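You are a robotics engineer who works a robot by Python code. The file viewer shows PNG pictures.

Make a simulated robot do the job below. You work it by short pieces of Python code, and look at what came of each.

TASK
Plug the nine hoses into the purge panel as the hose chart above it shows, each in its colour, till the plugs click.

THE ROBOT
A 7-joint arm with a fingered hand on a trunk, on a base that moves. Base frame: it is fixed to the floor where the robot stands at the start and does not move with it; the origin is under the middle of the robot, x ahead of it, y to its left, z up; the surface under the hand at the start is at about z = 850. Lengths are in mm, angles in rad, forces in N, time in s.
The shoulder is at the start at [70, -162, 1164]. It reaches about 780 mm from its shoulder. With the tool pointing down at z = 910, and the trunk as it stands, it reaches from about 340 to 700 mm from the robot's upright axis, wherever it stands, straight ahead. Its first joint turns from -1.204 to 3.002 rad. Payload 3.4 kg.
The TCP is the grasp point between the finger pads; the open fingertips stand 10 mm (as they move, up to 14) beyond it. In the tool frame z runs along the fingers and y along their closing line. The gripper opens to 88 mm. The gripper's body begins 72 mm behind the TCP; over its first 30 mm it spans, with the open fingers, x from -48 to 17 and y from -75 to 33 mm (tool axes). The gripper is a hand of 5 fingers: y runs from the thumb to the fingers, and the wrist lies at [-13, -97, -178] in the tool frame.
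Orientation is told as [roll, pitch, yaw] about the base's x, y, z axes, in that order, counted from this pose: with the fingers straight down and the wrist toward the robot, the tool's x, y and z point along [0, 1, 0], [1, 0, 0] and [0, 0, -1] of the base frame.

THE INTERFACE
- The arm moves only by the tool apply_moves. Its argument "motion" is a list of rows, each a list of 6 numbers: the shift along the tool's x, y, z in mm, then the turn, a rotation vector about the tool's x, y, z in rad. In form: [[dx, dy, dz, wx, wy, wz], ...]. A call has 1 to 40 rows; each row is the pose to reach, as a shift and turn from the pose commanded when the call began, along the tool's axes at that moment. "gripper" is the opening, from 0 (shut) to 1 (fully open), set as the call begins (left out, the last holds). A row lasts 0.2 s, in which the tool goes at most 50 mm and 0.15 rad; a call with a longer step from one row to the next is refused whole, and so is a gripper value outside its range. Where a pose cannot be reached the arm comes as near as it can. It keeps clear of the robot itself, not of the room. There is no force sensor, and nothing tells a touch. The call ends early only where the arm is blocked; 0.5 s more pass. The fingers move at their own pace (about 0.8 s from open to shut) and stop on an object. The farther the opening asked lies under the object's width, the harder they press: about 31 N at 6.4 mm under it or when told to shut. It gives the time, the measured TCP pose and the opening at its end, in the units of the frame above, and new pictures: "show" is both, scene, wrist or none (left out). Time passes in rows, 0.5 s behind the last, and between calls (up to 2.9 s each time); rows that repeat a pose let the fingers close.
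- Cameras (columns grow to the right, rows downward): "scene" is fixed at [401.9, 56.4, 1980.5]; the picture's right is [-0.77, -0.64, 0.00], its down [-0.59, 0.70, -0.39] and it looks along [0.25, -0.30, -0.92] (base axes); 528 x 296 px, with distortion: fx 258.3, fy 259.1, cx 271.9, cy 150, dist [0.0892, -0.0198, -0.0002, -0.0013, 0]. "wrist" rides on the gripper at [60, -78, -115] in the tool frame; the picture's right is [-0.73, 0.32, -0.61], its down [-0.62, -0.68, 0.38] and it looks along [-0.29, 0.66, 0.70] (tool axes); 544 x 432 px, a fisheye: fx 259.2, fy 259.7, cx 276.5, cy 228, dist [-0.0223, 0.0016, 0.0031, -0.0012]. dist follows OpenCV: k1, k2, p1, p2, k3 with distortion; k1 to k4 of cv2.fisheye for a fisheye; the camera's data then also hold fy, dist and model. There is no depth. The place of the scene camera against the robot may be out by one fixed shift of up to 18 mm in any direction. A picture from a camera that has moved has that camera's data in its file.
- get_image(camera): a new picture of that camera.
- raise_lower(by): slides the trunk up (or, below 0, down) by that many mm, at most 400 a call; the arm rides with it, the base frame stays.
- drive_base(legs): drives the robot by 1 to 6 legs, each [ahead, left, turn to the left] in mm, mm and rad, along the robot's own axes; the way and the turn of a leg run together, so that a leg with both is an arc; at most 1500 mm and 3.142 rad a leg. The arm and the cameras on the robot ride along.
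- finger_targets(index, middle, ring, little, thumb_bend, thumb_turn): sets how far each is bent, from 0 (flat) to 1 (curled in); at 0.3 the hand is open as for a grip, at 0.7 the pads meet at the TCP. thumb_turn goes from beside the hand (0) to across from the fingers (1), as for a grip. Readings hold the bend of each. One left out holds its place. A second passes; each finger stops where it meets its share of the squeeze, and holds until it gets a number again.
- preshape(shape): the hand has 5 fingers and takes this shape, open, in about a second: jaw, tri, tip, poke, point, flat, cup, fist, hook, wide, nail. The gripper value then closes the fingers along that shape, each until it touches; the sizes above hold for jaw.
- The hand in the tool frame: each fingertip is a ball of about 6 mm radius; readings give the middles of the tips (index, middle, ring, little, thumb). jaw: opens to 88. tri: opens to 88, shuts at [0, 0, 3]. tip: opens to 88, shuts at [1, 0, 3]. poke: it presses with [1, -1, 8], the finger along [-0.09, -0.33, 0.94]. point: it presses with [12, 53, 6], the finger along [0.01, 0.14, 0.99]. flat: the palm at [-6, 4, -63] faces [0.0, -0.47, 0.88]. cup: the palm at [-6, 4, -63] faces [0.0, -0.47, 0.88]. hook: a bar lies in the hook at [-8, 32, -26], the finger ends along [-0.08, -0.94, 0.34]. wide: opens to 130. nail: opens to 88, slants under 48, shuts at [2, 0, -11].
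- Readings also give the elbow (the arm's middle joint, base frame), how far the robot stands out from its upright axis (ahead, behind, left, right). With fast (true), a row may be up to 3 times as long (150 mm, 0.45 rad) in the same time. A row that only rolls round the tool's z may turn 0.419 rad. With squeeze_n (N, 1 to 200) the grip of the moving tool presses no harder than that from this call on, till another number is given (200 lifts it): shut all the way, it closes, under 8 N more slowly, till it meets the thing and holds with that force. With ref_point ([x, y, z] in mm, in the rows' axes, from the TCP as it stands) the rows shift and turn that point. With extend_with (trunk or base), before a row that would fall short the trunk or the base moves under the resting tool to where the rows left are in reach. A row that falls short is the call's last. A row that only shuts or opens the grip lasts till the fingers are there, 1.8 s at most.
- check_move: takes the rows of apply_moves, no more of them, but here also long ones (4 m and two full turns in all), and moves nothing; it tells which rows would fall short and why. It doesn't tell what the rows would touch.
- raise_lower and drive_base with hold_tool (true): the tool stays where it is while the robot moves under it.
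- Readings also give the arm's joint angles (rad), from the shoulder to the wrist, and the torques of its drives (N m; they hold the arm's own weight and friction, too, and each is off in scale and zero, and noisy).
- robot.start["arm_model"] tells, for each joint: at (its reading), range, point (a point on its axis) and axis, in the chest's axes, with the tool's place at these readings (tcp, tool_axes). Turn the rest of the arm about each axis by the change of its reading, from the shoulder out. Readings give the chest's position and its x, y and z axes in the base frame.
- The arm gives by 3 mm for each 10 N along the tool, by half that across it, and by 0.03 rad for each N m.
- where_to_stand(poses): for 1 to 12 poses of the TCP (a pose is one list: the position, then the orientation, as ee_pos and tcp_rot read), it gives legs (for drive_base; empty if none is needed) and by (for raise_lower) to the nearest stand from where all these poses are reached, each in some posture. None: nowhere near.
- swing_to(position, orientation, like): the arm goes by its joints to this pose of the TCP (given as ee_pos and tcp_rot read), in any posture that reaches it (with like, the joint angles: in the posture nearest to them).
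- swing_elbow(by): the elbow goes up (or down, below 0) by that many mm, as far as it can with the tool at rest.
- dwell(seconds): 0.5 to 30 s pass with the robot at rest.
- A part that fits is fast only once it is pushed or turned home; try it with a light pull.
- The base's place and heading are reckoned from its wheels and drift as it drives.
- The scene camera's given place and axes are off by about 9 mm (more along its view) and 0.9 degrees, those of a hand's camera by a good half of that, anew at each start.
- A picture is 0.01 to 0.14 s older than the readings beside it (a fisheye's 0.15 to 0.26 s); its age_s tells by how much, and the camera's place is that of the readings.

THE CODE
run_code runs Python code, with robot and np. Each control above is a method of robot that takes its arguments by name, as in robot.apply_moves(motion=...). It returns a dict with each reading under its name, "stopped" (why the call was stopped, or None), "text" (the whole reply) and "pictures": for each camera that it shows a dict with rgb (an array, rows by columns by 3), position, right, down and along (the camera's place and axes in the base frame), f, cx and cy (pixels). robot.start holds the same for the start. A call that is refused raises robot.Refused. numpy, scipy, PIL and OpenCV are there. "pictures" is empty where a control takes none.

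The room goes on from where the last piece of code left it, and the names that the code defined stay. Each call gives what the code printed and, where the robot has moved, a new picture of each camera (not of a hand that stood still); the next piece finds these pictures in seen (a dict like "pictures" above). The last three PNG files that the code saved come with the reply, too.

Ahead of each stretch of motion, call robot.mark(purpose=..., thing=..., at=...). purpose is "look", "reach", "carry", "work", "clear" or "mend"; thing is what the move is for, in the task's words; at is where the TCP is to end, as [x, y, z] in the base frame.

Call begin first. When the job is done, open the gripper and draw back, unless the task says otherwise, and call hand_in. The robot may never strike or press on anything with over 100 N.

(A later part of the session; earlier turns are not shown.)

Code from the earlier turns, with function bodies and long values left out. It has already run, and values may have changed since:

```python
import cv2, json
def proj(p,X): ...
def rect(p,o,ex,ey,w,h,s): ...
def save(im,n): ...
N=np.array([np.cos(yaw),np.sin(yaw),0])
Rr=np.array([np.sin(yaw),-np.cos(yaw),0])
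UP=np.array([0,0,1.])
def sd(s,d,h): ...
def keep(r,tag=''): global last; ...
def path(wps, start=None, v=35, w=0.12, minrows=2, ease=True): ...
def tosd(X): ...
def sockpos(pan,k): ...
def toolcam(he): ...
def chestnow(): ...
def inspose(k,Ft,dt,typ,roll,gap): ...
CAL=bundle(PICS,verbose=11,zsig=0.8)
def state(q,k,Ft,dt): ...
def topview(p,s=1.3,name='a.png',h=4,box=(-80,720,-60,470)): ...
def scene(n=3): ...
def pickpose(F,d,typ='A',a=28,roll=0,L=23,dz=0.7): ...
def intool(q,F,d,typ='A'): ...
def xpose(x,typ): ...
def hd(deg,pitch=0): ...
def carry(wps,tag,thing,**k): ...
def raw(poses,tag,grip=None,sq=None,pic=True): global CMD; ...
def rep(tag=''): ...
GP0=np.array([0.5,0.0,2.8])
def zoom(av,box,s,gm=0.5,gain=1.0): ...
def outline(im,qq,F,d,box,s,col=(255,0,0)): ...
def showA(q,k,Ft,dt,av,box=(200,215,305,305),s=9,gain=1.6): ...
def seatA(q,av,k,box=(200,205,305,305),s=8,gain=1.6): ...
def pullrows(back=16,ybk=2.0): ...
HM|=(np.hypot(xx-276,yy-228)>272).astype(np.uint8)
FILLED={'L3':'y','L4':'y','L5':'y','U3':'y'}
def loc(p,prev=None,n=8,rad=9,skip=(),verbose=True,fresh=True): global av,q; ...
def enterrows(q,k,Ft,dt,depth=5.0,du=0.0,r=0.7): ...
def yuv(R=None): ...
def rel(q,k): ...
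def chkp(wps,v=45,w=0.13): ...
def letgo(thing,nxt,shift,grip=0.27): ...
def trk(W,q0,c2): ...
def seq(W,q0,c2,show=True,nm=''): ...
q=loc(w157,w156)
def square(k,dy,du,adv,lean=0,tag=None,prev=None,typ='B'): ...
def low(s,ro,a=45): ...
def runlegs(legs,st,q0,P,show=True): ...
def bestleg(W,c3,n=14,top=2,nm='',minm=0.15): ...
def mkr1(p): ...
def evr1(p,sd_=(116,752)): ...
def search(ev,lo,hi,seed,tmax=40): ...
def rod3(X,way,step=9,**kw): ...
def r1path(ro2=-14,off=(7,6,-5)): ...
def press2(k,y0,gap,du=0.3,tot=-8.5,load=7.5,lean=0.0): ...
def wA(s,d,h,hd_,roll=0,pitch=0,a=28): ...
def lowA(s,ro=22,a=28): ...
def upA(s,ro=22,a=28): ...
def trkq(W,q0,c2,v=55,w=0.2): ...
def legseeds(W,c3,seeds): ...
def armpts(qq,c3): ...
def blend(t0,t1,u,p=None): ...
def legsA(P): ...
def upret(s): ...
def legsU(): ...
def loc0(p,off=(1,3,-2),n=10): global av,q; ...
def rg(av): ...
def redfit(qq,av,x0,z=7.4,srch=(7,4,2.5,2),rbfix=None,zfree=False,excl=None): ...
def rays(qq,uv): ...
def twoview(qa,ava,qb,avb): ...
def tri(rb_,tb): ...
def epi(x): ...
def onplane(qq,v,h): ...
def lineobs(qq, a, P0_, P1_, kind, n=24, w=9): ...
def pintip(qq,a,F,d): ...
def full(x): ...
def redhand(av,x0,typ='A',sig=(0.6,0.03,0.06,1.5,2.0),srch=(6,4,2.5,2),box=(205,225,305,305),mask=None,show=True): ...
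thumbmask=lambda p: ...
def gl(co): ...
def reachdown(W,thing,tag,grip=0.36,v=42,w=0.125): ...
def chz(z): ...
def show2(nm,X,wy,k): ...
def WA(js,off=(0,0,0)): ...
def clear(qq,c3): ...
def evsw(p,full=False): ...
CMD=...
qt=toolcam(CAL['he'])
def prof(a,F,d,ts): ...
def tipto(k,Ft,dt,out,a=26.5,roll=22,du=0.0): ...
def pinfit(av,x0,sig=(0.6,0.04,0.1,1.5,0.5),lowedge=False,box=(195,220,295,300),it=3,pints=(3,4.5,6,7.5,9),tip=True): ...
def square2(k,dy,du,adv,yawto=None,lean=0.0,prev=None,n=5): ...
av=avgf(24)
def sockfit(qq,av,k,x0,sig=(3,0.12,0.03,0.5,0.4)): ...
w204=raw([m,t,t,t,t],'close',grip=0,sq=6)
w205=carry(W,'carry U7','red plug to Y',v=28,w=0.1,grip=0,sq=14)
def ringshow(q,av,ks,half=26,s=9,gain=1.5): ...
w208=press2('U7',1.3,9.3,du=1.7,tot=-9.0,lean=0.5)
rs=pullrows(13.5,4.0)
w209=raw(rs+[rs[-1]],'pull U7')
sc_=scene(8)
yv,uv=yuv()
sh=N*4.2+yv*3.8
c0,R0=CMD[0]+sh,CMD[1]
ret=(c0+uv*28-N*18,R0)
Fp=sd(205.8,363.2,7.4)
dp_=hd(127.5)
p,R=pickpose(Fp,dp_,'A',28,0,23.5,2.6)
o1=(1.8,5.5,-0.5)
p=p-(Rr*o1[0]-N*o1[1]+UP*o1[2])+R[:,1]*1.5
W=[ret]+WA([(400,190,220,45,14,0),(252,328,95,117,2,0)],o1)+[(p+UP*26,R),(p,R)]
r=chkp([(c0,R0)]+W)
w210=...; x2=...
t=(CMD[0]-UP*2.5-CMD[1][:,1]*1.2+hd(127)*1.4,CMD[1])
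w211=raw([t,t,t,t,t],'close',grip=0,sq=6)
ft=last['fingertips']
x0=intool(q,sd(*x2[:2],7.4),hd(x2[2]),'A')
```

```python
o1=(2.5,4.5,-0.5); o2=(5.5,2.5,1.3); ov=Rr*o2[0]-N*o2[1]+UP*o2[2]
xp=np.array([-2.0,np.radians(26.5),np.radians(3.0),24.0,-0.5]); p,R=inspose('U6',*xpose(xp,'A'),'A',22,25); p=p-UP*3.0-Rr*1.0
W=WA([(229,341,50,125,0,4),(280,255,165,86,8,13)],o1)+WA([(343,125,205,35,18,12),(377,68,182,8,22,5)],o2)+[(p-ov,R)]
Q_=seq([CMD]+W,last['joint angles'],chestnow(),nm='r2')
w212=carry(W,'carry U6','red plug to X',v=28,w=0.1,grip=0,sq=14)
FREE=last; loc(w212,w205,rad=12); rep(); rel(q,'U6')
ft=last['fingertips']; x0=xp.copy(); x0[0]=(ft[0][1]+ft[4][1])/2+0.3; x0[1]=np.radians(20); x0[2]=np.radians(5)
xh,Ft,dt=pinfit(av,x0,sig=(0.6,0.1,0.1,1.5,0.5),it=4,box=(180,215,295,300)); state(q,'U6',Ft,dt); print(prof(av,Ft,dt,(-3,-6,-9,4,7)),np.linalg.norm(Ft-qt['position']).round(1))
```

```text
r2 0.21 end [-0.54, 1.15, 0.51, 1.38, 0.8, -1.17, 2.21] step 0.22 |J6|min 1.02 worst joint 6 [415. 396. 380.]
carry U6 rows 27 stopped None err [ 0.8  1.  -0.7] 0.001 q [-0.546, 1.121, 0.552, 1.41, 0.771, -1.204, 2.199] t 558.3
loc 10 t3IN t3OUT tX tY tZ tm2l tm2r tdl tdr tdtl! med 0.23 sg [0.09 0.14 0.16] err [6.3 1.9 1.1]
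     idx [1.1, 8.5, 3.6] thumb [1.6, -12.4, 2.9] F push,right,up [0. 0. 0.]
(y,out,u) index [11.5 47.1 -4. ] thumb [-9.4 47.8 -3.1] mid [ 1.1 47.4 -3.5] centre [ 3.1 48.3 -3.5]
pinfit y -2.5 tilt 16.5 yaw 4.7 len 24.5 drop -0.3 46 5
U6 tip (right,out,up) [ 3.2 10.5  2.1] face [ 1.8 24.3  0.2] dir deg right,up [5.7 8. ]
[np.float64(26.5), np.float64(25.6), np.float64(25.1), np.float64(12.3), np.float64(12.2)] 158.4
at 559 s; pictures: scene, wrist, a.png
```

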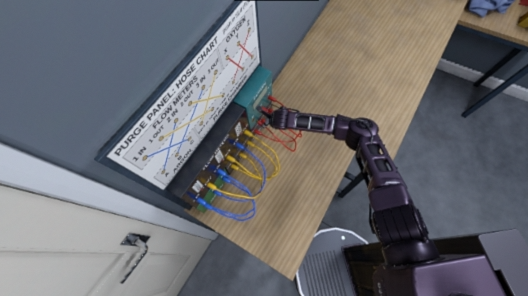

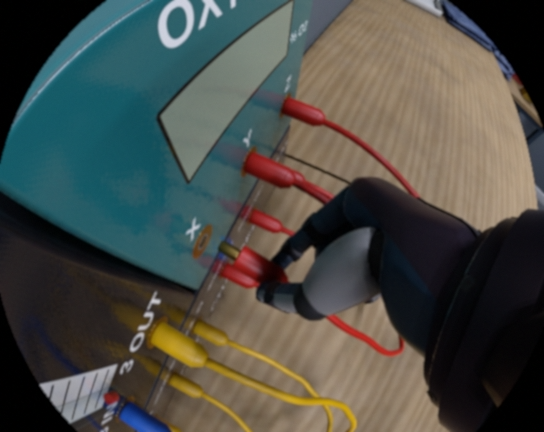

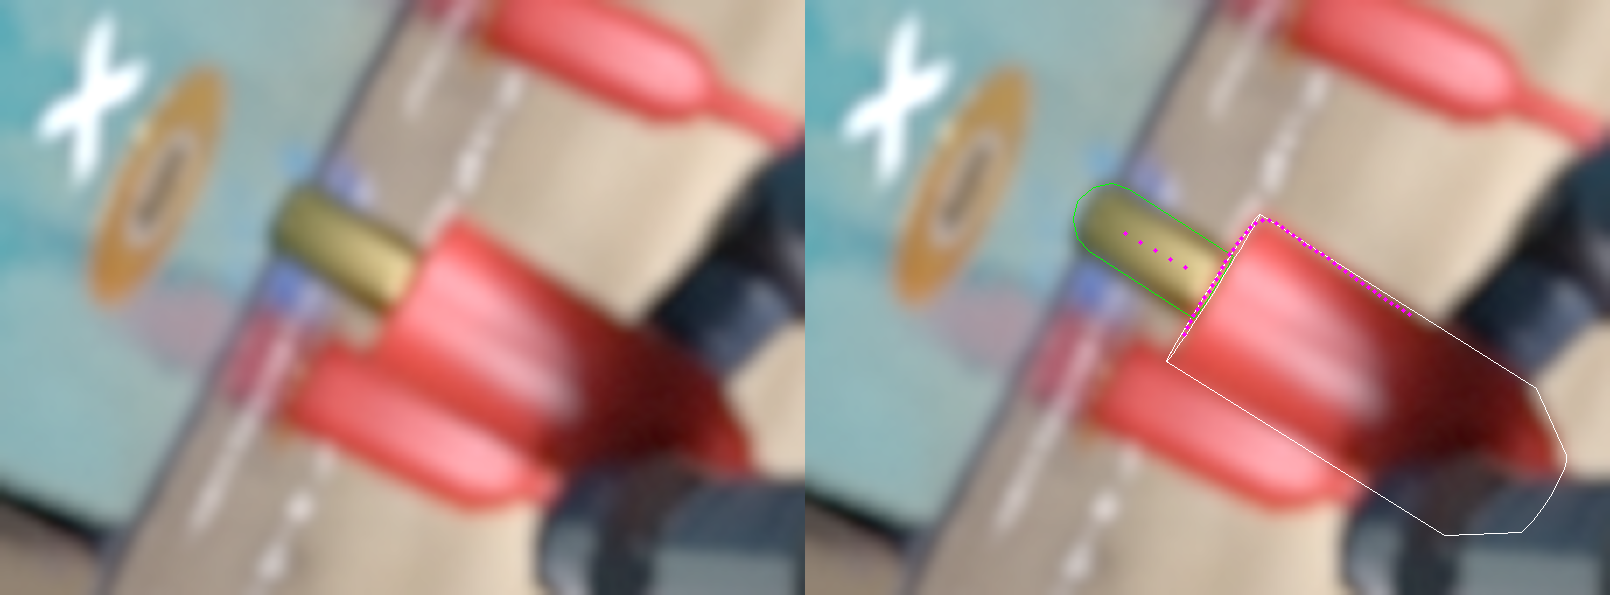

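```python
x0=xh.copy(); x0[1]=np.radians(19.3); xh,Ft,dt=pinfit(av,x0,sig=(0.6,0.004,0.1,1.5,0.3),it=3); state(q,'U6',Ft,dt)
rs=enterrows(q,'U6',Ft,dt,depth=4.8,du=1.2); FILLED['U6']='r'
robot.mark(purpose='work',thing='red plug into X',at=[float(a) for a in rs[-1][0]+N*12])
w213=raw(rs+[rs[-1]],'enter U6'); loc(w213,w212,rad=6); rep(); rel(q,'U6'); print('cam',tosd(q['position']).round(1))
xh,Ft,dt=pinfit(av,xh,pints=(2,3.5,5,6.5)); state(q,'U6',Ft,dt); showA(q,'U6',Ft,dt,av,box=(195,215,295,300),s=7)
```

```text
pinfit y -2.5 tilt 19.3 yaw 6.2 len 24.2 drop -0.3 46 5
U6 tip (right,out,up) [ 3.5 10.6  0. ] face [ 2.  24.4 -1.2] dir deg right,up [6.1 4.8]
enter U6 rows 7 stopped None err s,d,h [-0.6  1.9 -1.2] [ 1.5  2.5 -2.2] gap 7.8 t 560.9
loc 10 t3OUT tX tY tZ tm2l tm2r tdl tdr tdtl! tdtr! med 0.58 sg [0.09 0.17 0.18] err [6.2 2.4 0.1]
     idx [1.1, 8.5, 3.6] thumb [1.6, -12.4, 2.9] F push,right,up [ 6.1  1.2 -2. ]
(y,out,u) index [ 8.2 31.9 -5.1] thumb [-12.7  32.6  -4.3] mid [-2.3 32.3 -4.7] centre [-0.3 33.2 -4.6]
cam [359.7  33.6 318.6]
pinfit y -2.6 tilt 15.5 yaw 5.5 len 23.4 drop -0.3 46 4
U6 tip (right,out,up) [ 0.2 -3.4  2.7] face [-1.5 10.4  0.5] dir deg right,up [7.  8.6]
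at 561 s; pictures: scene, wrist, a.png
```

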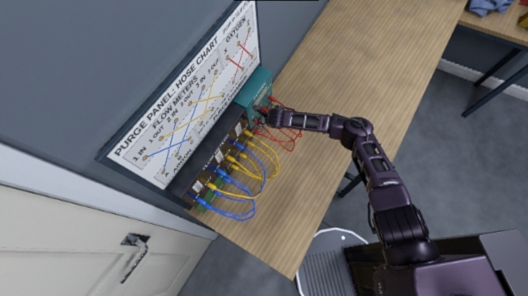

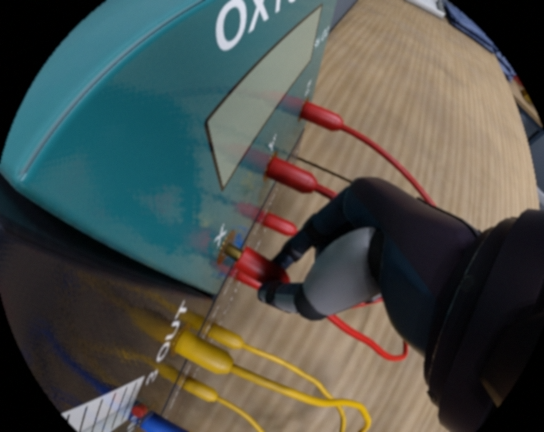

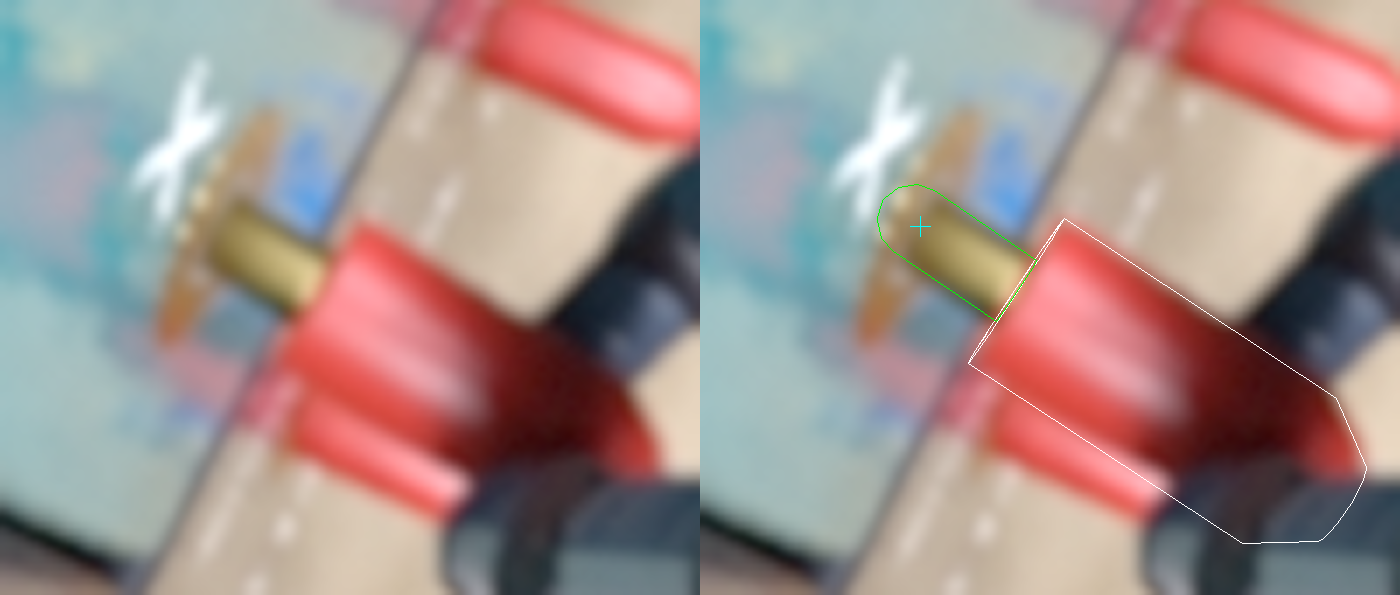

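```python
w214=square('U6',1.5,5.0,1.5,1.5,prev=w213); print('cam',tosd(q['position']).round(1))
x0=xh.copy(); x0[1]=np.radians(26); x0[2]=0.05; xh,Ft,dt=pinfit(av,x0,pints=(2,3.5,5)); state(q,'U6',Ft,dt); showA(q,'U6',Ft,dt,av,box=(195,215,295,300),s=7)
```

```text
square U6 rows 5 stopped None err s,d,h [-0.8  2.2 -1.1] [ 0.7  2.5 -2.5] gap 7.6 t 562.1
loc 10 t3OUT tX tY tZ! tm2l tm2r tdl tdr tdtl! tdtr! med 0.33 sg [0.09 0.14 0.17] err [ 6.2  3.1 -0.6]
     idx [1.1, 8.5, 3.6] thumb [0.2, -12.6, 1.9] F push,right,up [ 6.7  0.7 -1.6]
(y,out,u) index [ 9.9 31.2 -0.8] thumb [-11.1  33.6   0.2] mid [-0.6 32.4 -0.3] centre [ 1.4 32.4 -0.4]
cam [363.2  35.7 321.9]
pinfit y -2.9 tilt 18.9 yaw 0.7 len 23.4 drop -0.2 46 3
U6 tip (right,out,up) [-0.3 -4.5  5.8] face [-0.8  9.4  3.8] dir deg right,up [1.7 8.4]
at 562 s; pictures: scene, wrist, a.png
```

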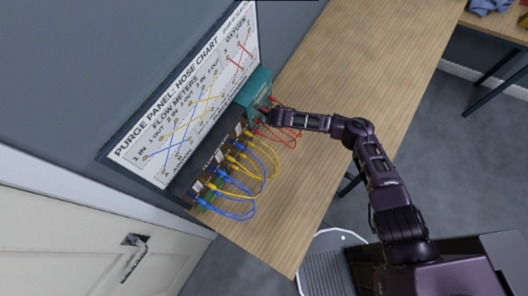

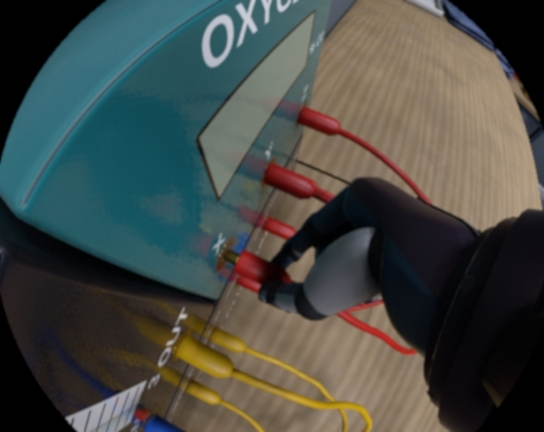

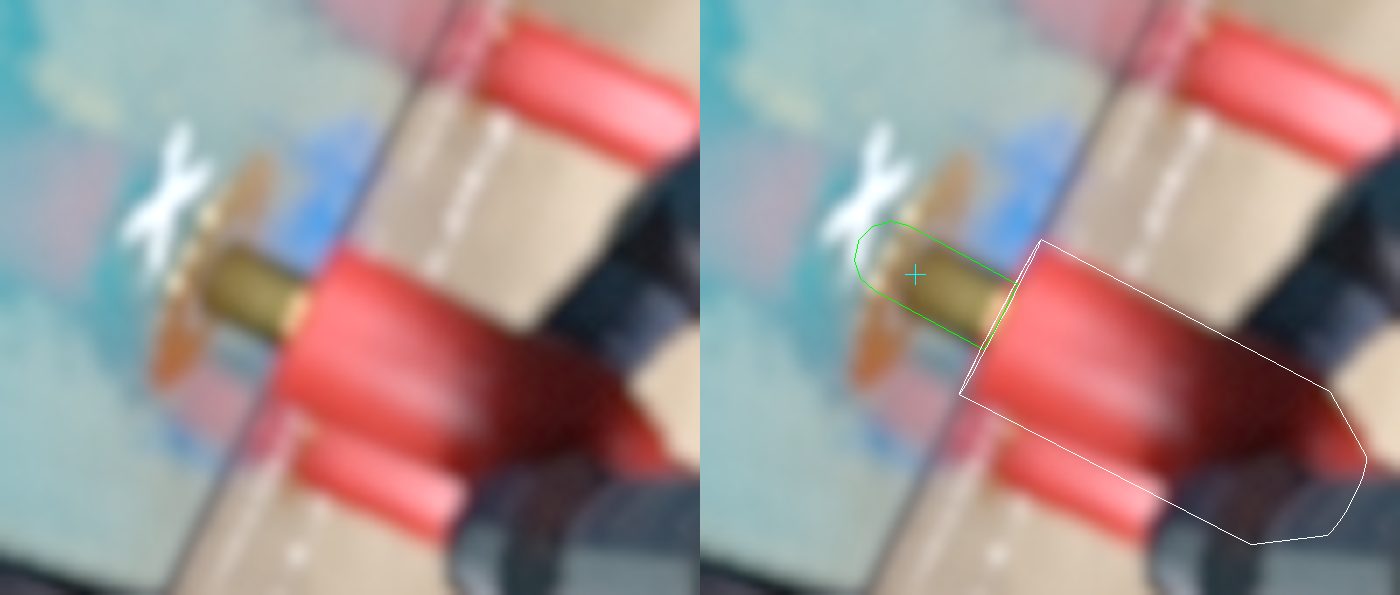

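```python
w215=press2('U6',1.4,8.7,du=0.6,tot=-9.0,lean=0.5)
if w215 is not None:
    loc(w215,w214,rad=8); rel(q,'U6'); seatA(q,av,'U6')
```

```text
firm rows 4 stopped None err s,d,h [ 3.2  3.4 -1.5] None gap 6.6 t 563.2
     idx [1.1, 8.5, 3.6] thumb [1.6, -12.7, 2.9] F push,right,up [13.3  0.4 -0.9]
squeeze rows 3 stopped None err s,d,h [ 1.8  3.8 -0.6] None gap 5.8 t 564.3
     idx [-0.8, 11.2, 4.0] thumb [1.2, -9.3, 1.4] F push,right,up [13.1  2.2 -0.4]
push U6 rows 11 stopped None err s,d,h [ 3.1  7.4 -0.3] [ 3.5  7.1 -1.7] gap 8.1 t 566.8
     idx [0.1, 14.4, 4.1] thumb [0.1, -6.0, 0.4] F push,right,up [23.5  5.5  0.1]
loc 8 t3OUT tX! tm2l! tm2r tdl! tdr! tdtl tdtr med 0.7 sg [0.12 0.19 0.15] err [9.8 8.2 0.8]
(y,out,u) index [ 8.3 20.5  1.8] thumb [-12.   23.    4.7] mid [-1.8 21.7  3.2] centre [-6.1 21.3  2.9]
at 567 s; pictures: scene, wrist, a.png
```

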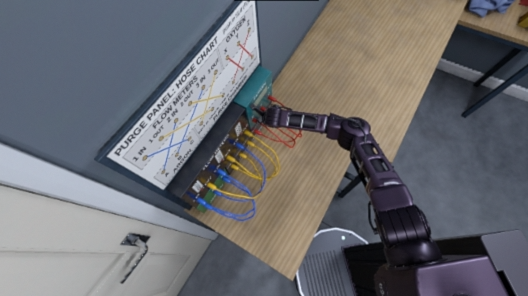

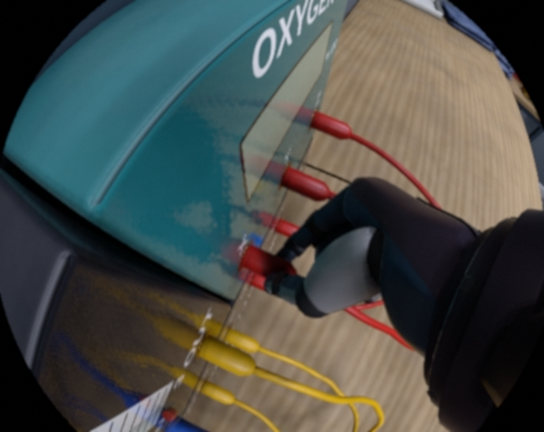

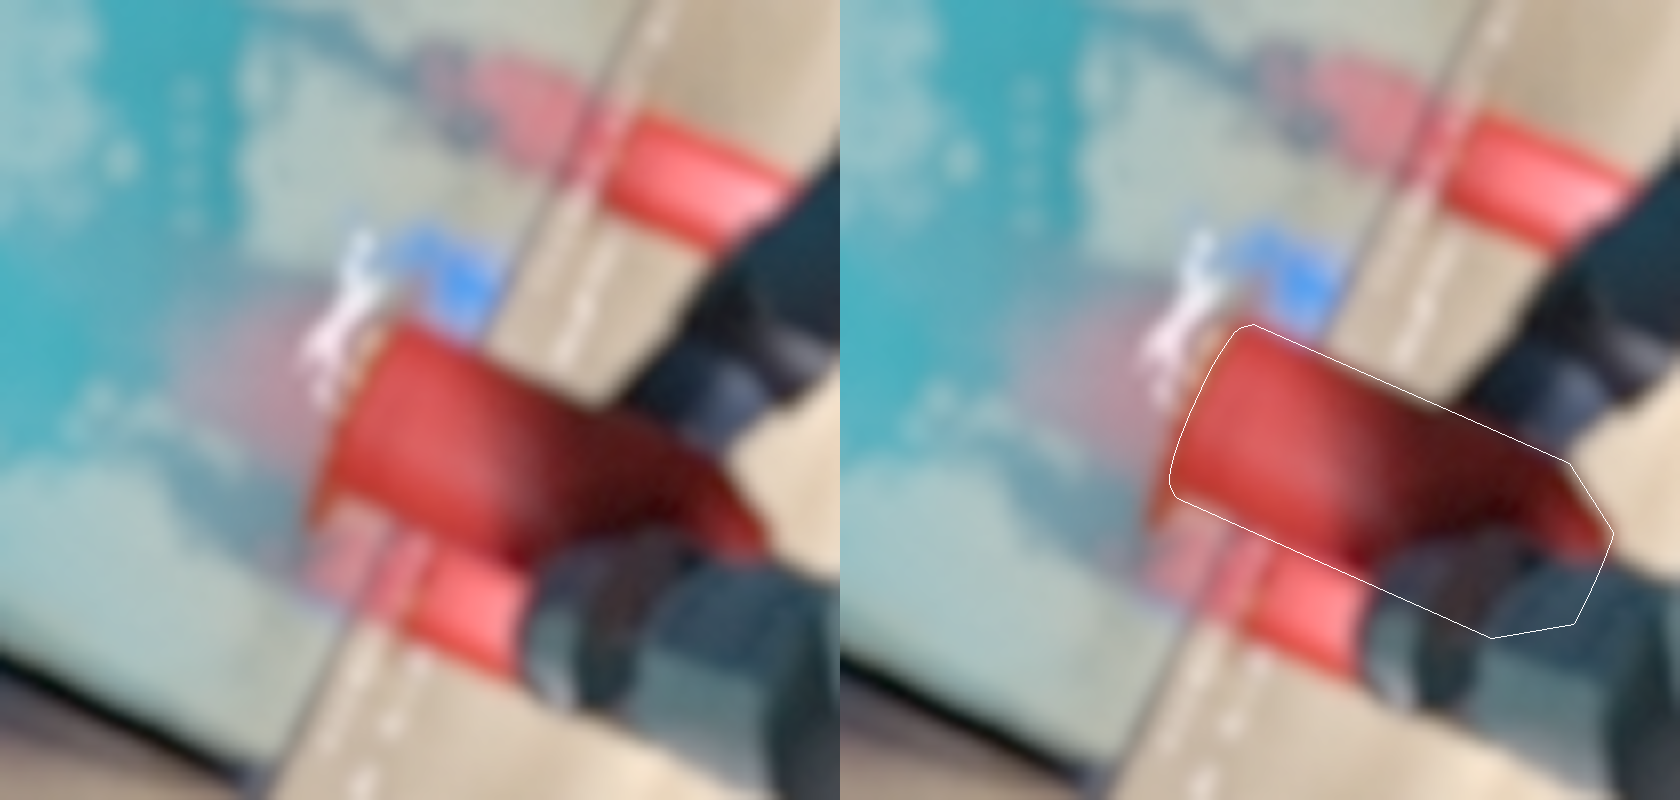

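```python
rs=pullrows(13.8,4.0); robot.mark(purpose='work',thing='light pull on red plug in X',at=[float(a) for a in rs[-1][0]])
w216=raw(rs+[rs[-1]],'pull U6'); rep(); loc(w216,w215,rad=8); rel(q,'U6'); seatA(q,av,'U6')
```

```text
pull U6 rows 4 stopped None err s,d,h [ 0.  -3.   0.1] [-0.3 -3.5 -0.6] gap 8.7 t 567.9
     idx [-0.1, 12.3, 3.6] thumb [2.2, -7.3, 1.0] F push,right,up [-1.6  1.1  0.7]
loc 9 t3OUT tX tY tZ! tm2l tm2r tdl tdr tdtr! med 0.32 sg [0.09 0.14 0.19] err [ 5.2 -2.7 -0.2]
(y,out,u) index [ 6.3 23.6 -0.6] thumb [-13.4  23.8   2.6] mid [-3.6 23.7  1. ] centre [-6.  24.1  0.3]
at 568 s; pictures: scene, wrist, a.png
```

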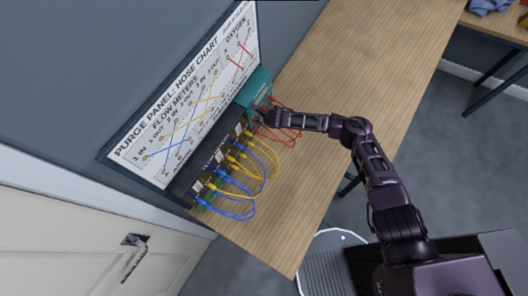

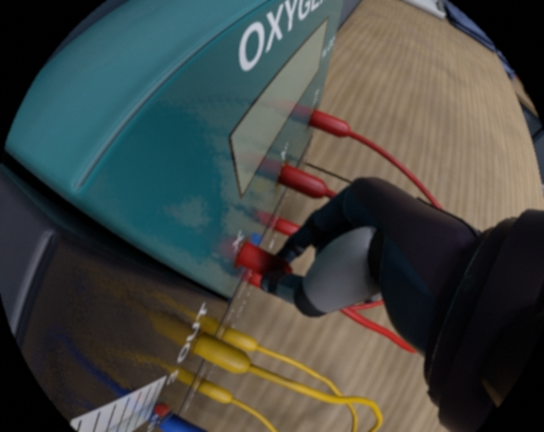

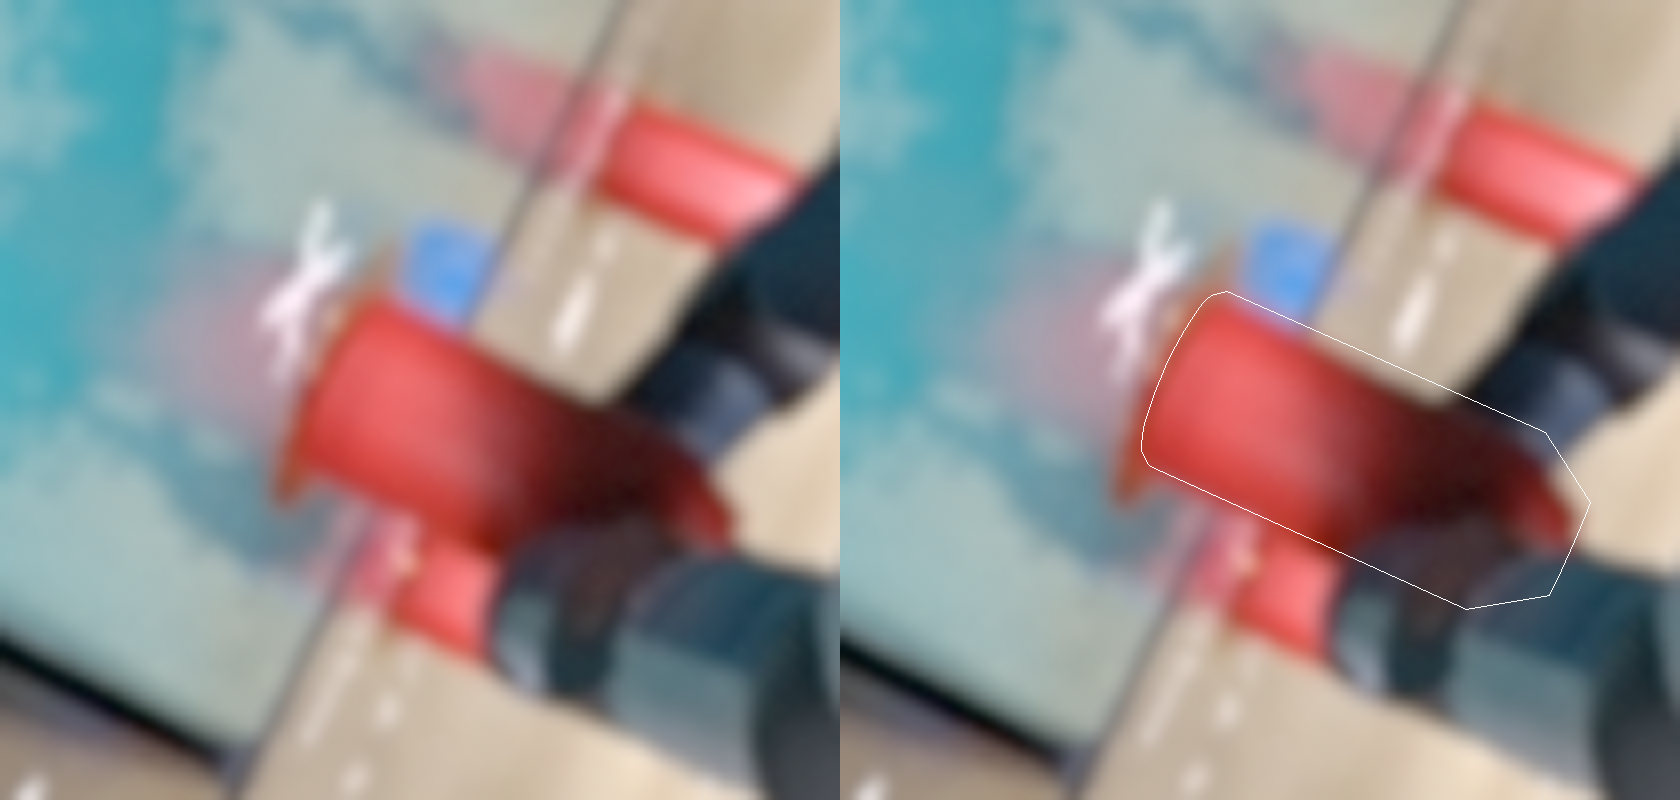

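```python
yv,uv=yuv(); sh=N*4.5+yv*3.5; c0,R0=CMD[0]+sh,CMD[1]; ret=(c0+uv*28-N*18,R0)
KS=[r_+str(i) for r_ in 'UL' for i in range(9)]; SP=np.array([sockpos(CAL['pan'],k) for k in KS])
def camat(t):
    qt=toolcam(CAL['he']); c=dict(qt); c['position']=t[0]+t[1]@qt['position']
    for n_ in ('right','down','along'): c[n_]=t[1]@qt[n_]
    return c
HMd=cv2.dilate(HM.astype(np.uint8),np.ones((25,25)))>0; out=[]
for s_ in (240,290,340,390):
  for d_ in (240,290):
    for h_ in (150,200,240):
      for he in (30,50,70,90):
        t=wA(s_,d_,h_,he,8); uv_=proj(camat(t),np.vstack([SP,SP-N*34])); ok=(np.linalg.norm(uv_-[276,228],axis=1)<262)&(uv_[:,1]>8)&(uv_[:,1]<424)
        ok&=~HMd[np.clip(uv_[:,1],0,431).astype(int),np.clip(uv_[:,0],0,543).astype(int)]
        out.append((int(ok.sum()),-np.linalg.norm(t[0]-ret[0])-2*he,s_,d_,h_,he))
out.sort(reverse=True); print([o[0:1]+o[2:] for o in out[:8]])
```

```text
[(36, 290, 290, 240, 50), (36, 240, 290, 200, 50), (36, 240, 290, 240, 50), (36, 290, 290, 150, 70), (36, 240, 290, 150, 70), (35, 290, 240, 240, 50), (35, 240, 240, 200, 50), (35, 340, 290, 200, 70)]
at 568 s; pictures: none, as the robot has not moved
```

```python
fin=wA(290,290,240,50,8); W=[ret,wA(365,130,230,14,18),fin]
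Q_=seq([(c0,R0)]+W,last['joint angles'],chestnow(),nm='clear'); r=chkp([(c0,R0)]+W)
if 'every row' in r['text']:
    letgo('red plug in X',fin[0],sh)
    ps=path(W,start=CMD,v=42,w=0.125); n1=next(i for i,p in enumerate(ps) if tosd(p[0])[2]>205)+1
    raw(ps[:n1],'clear',pic=False); w217=raw(ps[n1:]+[ps[-1]],'clear',grip=1.0)
    loc(w217,w216,rad=12,n=16); print(last['finger_gap'],tosd(q['tp']).round())
    save(zoom(av,(0,0,544,432),3,0.7,1.15),'a.png'); sc_=scene(8); save(topview(sc_,1.6,box=(-80,720,-120,330)),'b.png')
```

```text
clear -1 end [-1.06, 0.4, 1.14, 2.51, 0.77, -1.26, 1.44] step 9.0 |J6|min 1.17 worst joint 4 [437. 632. 347.]
9 would fall short: row 9 (row 9: joint 1, 4 at its end (1 is at the shoulder); short by 21.0 mm and 0.07 rad; the last pose is in reach with the trunk moved by 50.0 mm; with extend_with the robot looks for a place from which the rows are in reach)
fingertips at the last pose, as now bent (base frame): [[524.0, -244.0, 1086.0], [501.0, -267.0, 1131.0], [491.0, -279.0, 1130.0], [485.0, -288.0, 1129.0], [507.0, -234.0, 1092.0]]
at 568 s; pictures: scene, wrist
```

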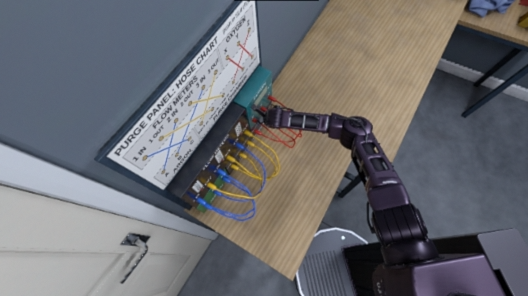

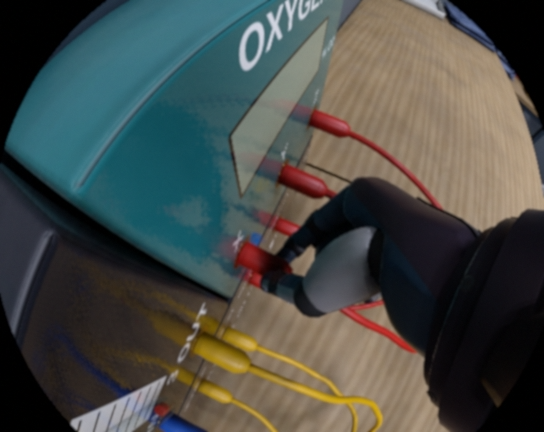

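```python
best_=None
for j in ((290,290,150,70,6),(310,290,160,70,4),(340,290,170,70,4),(300,285,150,75,2)):
    fin=wA(*j); W=[ret,wA(368,135,218,18,17),wA(335,230,195,50,9),fin]; sc,Q_,s_=trk([(c0,R0)]+W,np.array(last['joint angles']),chestnow()); print(j,round(sc,2),Q_[-1].round(2))
    if best_ is None or sc>best_[0]+0.05: best_=(sc,W)
W=best_[1]; fin=W[-1]; r=chkp([(c0,R0)]+W)
if 'every row' in r['text'] and best_[0]>0.08:
    letgo('red plug in X',fin[0],sh)
    ps=path(W,start=CMD,v=42,w=0.125); n1=next(i for i,p in enumerate(ps) if tosd(p[0])[2]>200)+1
    raw(ps[:n1],'clear',pic=False); w217=raw(ps[n1:]+[ps[-1]],'clear',grip=1.0)
    loc(w217,w216,rad=12,n=16); print(last['finger_gap'],tosd(q['tp']).round())
    save(zoom(av,(0,0,544,432),3,0.7,1.15),'a.png'); sc_=scene(8); save(topview(sc_,1.6,box=(-80,720,-120,330)),'b.png')
```

```text
(290, 290, 150, 70, 6) 0.06 [-0.93  0.25  0.96  2.27  0.86 -0.97  0.79]
(310, 290, 160, 70, 4) 0.06 [-0.95  0.23  1.03  2.25  0.93 -0.96  0.7 ]
(340, 290, 170, 70, 4) 0.06 [-0.97  0.23  1.13  2.18  1.06 -0.98  0.59]
(300, 285, 150, 75, 2) 0.06 [-0.9   0.22  1.    2.21  0.97 -0.93  0.56]
11 every row is in reach
fingertips at the last pose, as now bent (base frame): [[526.0, -240.0, 996.0], [510.0, -269.0, 1041.0], [505.0, -284.0, 1040.0], [502.0, -294.0, 1039.0], [506.0, -236.0, 1002.0]]
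at 568 s; pictures: scene, wrist
```

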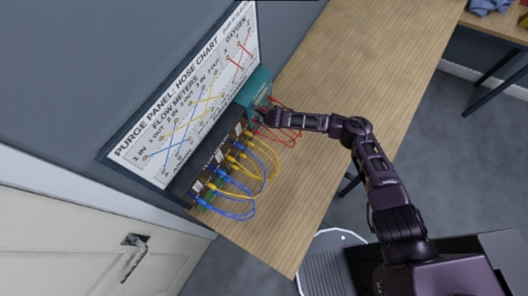

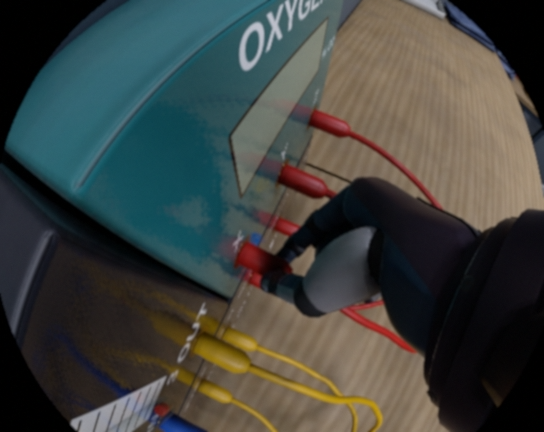

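```python
fin=wA(295,288,155,71,5); W=[ret,wA(362,175,212,45,13),fin]; Q_=seq([(c0,R0)]+W,last['joint angles'],chestnow(),nm='clear'); r=chkp([(c0,R0)]+W)
if 'every row' in r['text']:
    letgo('red plug in X',fin[0],sh)
    ps=path(W,start=CMD,v=42,w=0.125); n1=next(i for i,p in enumerate(ps) if tosd(p[0])[2]>203)+1
    raw(ps[:n1],'clear',pic=False); w217=raw(ps[n1:]+[ps[-1]],'clear',grip=1.0)
    loc(w217,w216,rad=12,n=16); print(last['finger_gap'],tosd(q['tp']).round())
    save(zoom(av,(0,0,544,432),3,0.7,1.15),'a.png'); sc_=scene(8); save(topview(sc_,1.6,box=(-80,720,-120,330)),'b.png')
```

```text
clear 0.19 end [-0.92, 0.24, 0.99, 2.26, 0.89, -0.99, 0.73] step 0.24 |J6|min 0.99 worst joint 6 [396. 658. 301.]
11 every row is in reach
fingertips at the last pose, as now bent (base frame): [[528.0, -245.0, 1002.0], [513.0, -273.0, 1046.0], [508.0, -288.0, 1045.0], [505.0, -299.0, 1044.0], [509.0, -241.0, 1007.0]]
open rows 2 stopped None err s,d,h [ 0.7 -0.9 -0.9] None gap 25.2 t 569.0
clear rows 4 stopped None err s,d,h [ 0.   1.2 -0.2] None gap 24.7 t 570.5
clear rows 10 stopped None err s,d,h [ 1.1  0.2 -2.3] [ 2.8  1.  -1.1] gap 87.9 t 573.4
loc 26 t1IN t1OUT t2IN t2OUT t3IN t3OUT tX tY tZ tC tRI tHI tTI tRO tHO! tARG tGE tm0r tm1l tm1r tm2l tm2r tdl tdr tdtl tdtr med 0.14 sg [0.58 0.25 0.86] err [ 3.9  4.4 -0.4]
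87.9 [301. 293. 157.]
at 573 s; pictures: scene, wrist, a.png, b.png
```

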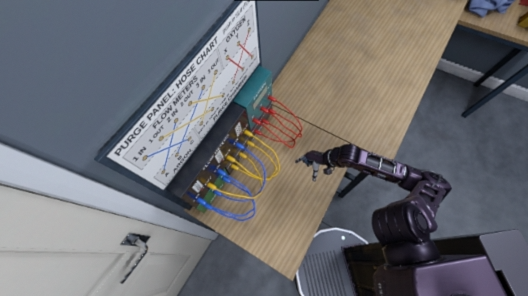

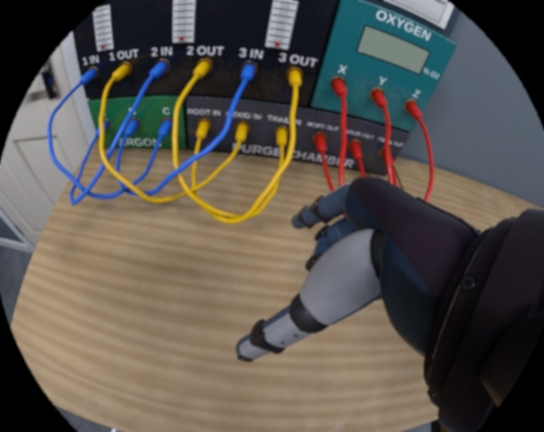

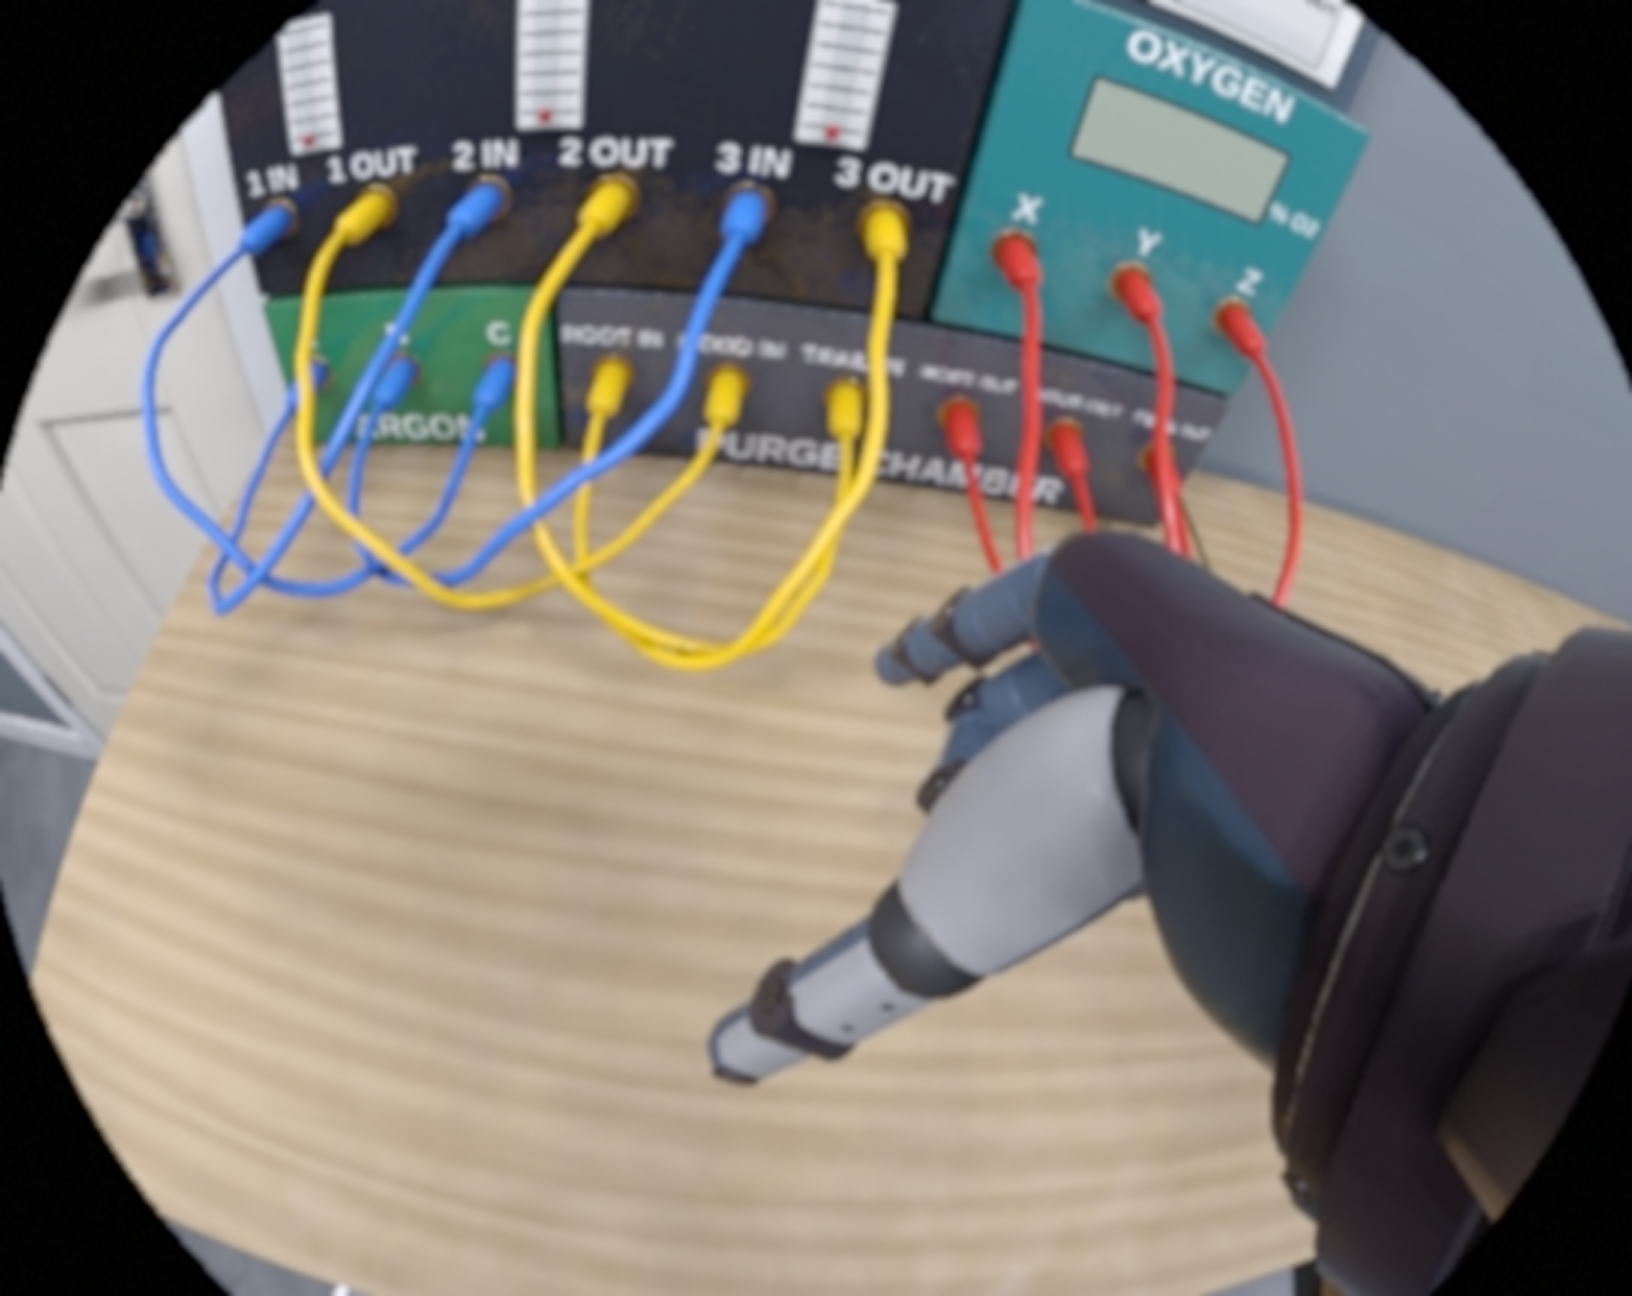

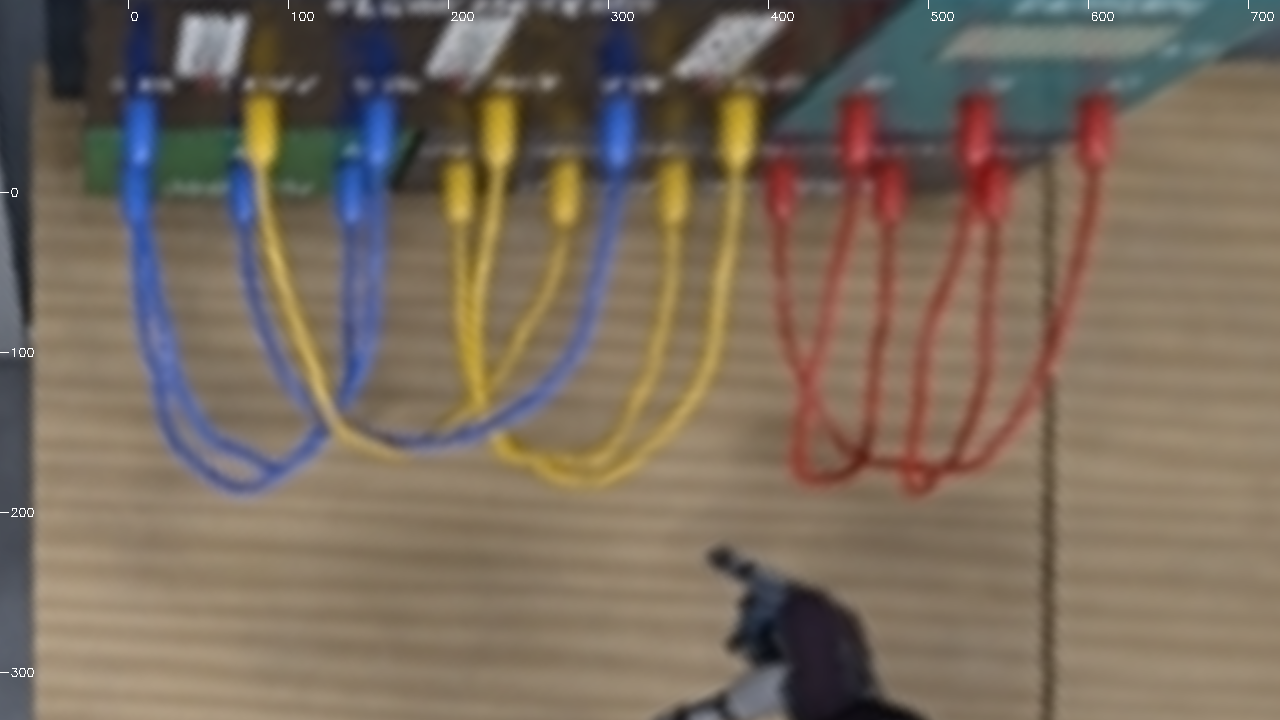

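```python
ims=[]
for k in KS:
    S=sockpos(CAL['pan'],k); c=proj(q,S-N*14)[0]; box=(int(c[0])-17,int(c[1])-17,int(c[0])+17,int(c[1])+17)
    a=outline(zoom(av,box,6,0.6,1.3).copy(),q,S,N,box,6,(255,255,255)); cv2.putText(a,k,(3,14),0,0.5,(255,255,255)); ims.append(a)
save(np.vstack([np.hstack(ims[:9]),np.hstack(ims[9:])]),'a.png')
rows_=[]
for h_ in (163,58):
    im=rect(sc_,sd(-30,-15,h_),Rr,-N,580,75,3).copy()
    for d_ in (0,34): cv2.line(im,(0,int((d_+15)*3)),(im.shape[1],int((d_+15)*3)),(255,255,255),1)
    rows_.append(im)
save(np.vstack(rows_),'b.png')
save(rect(sc_,sd(-90,-45,640),Rr,-UP,720,380,2.2),'c.png')
```

```text
at 573 s; pictures: a.png, b.png, c.png
```

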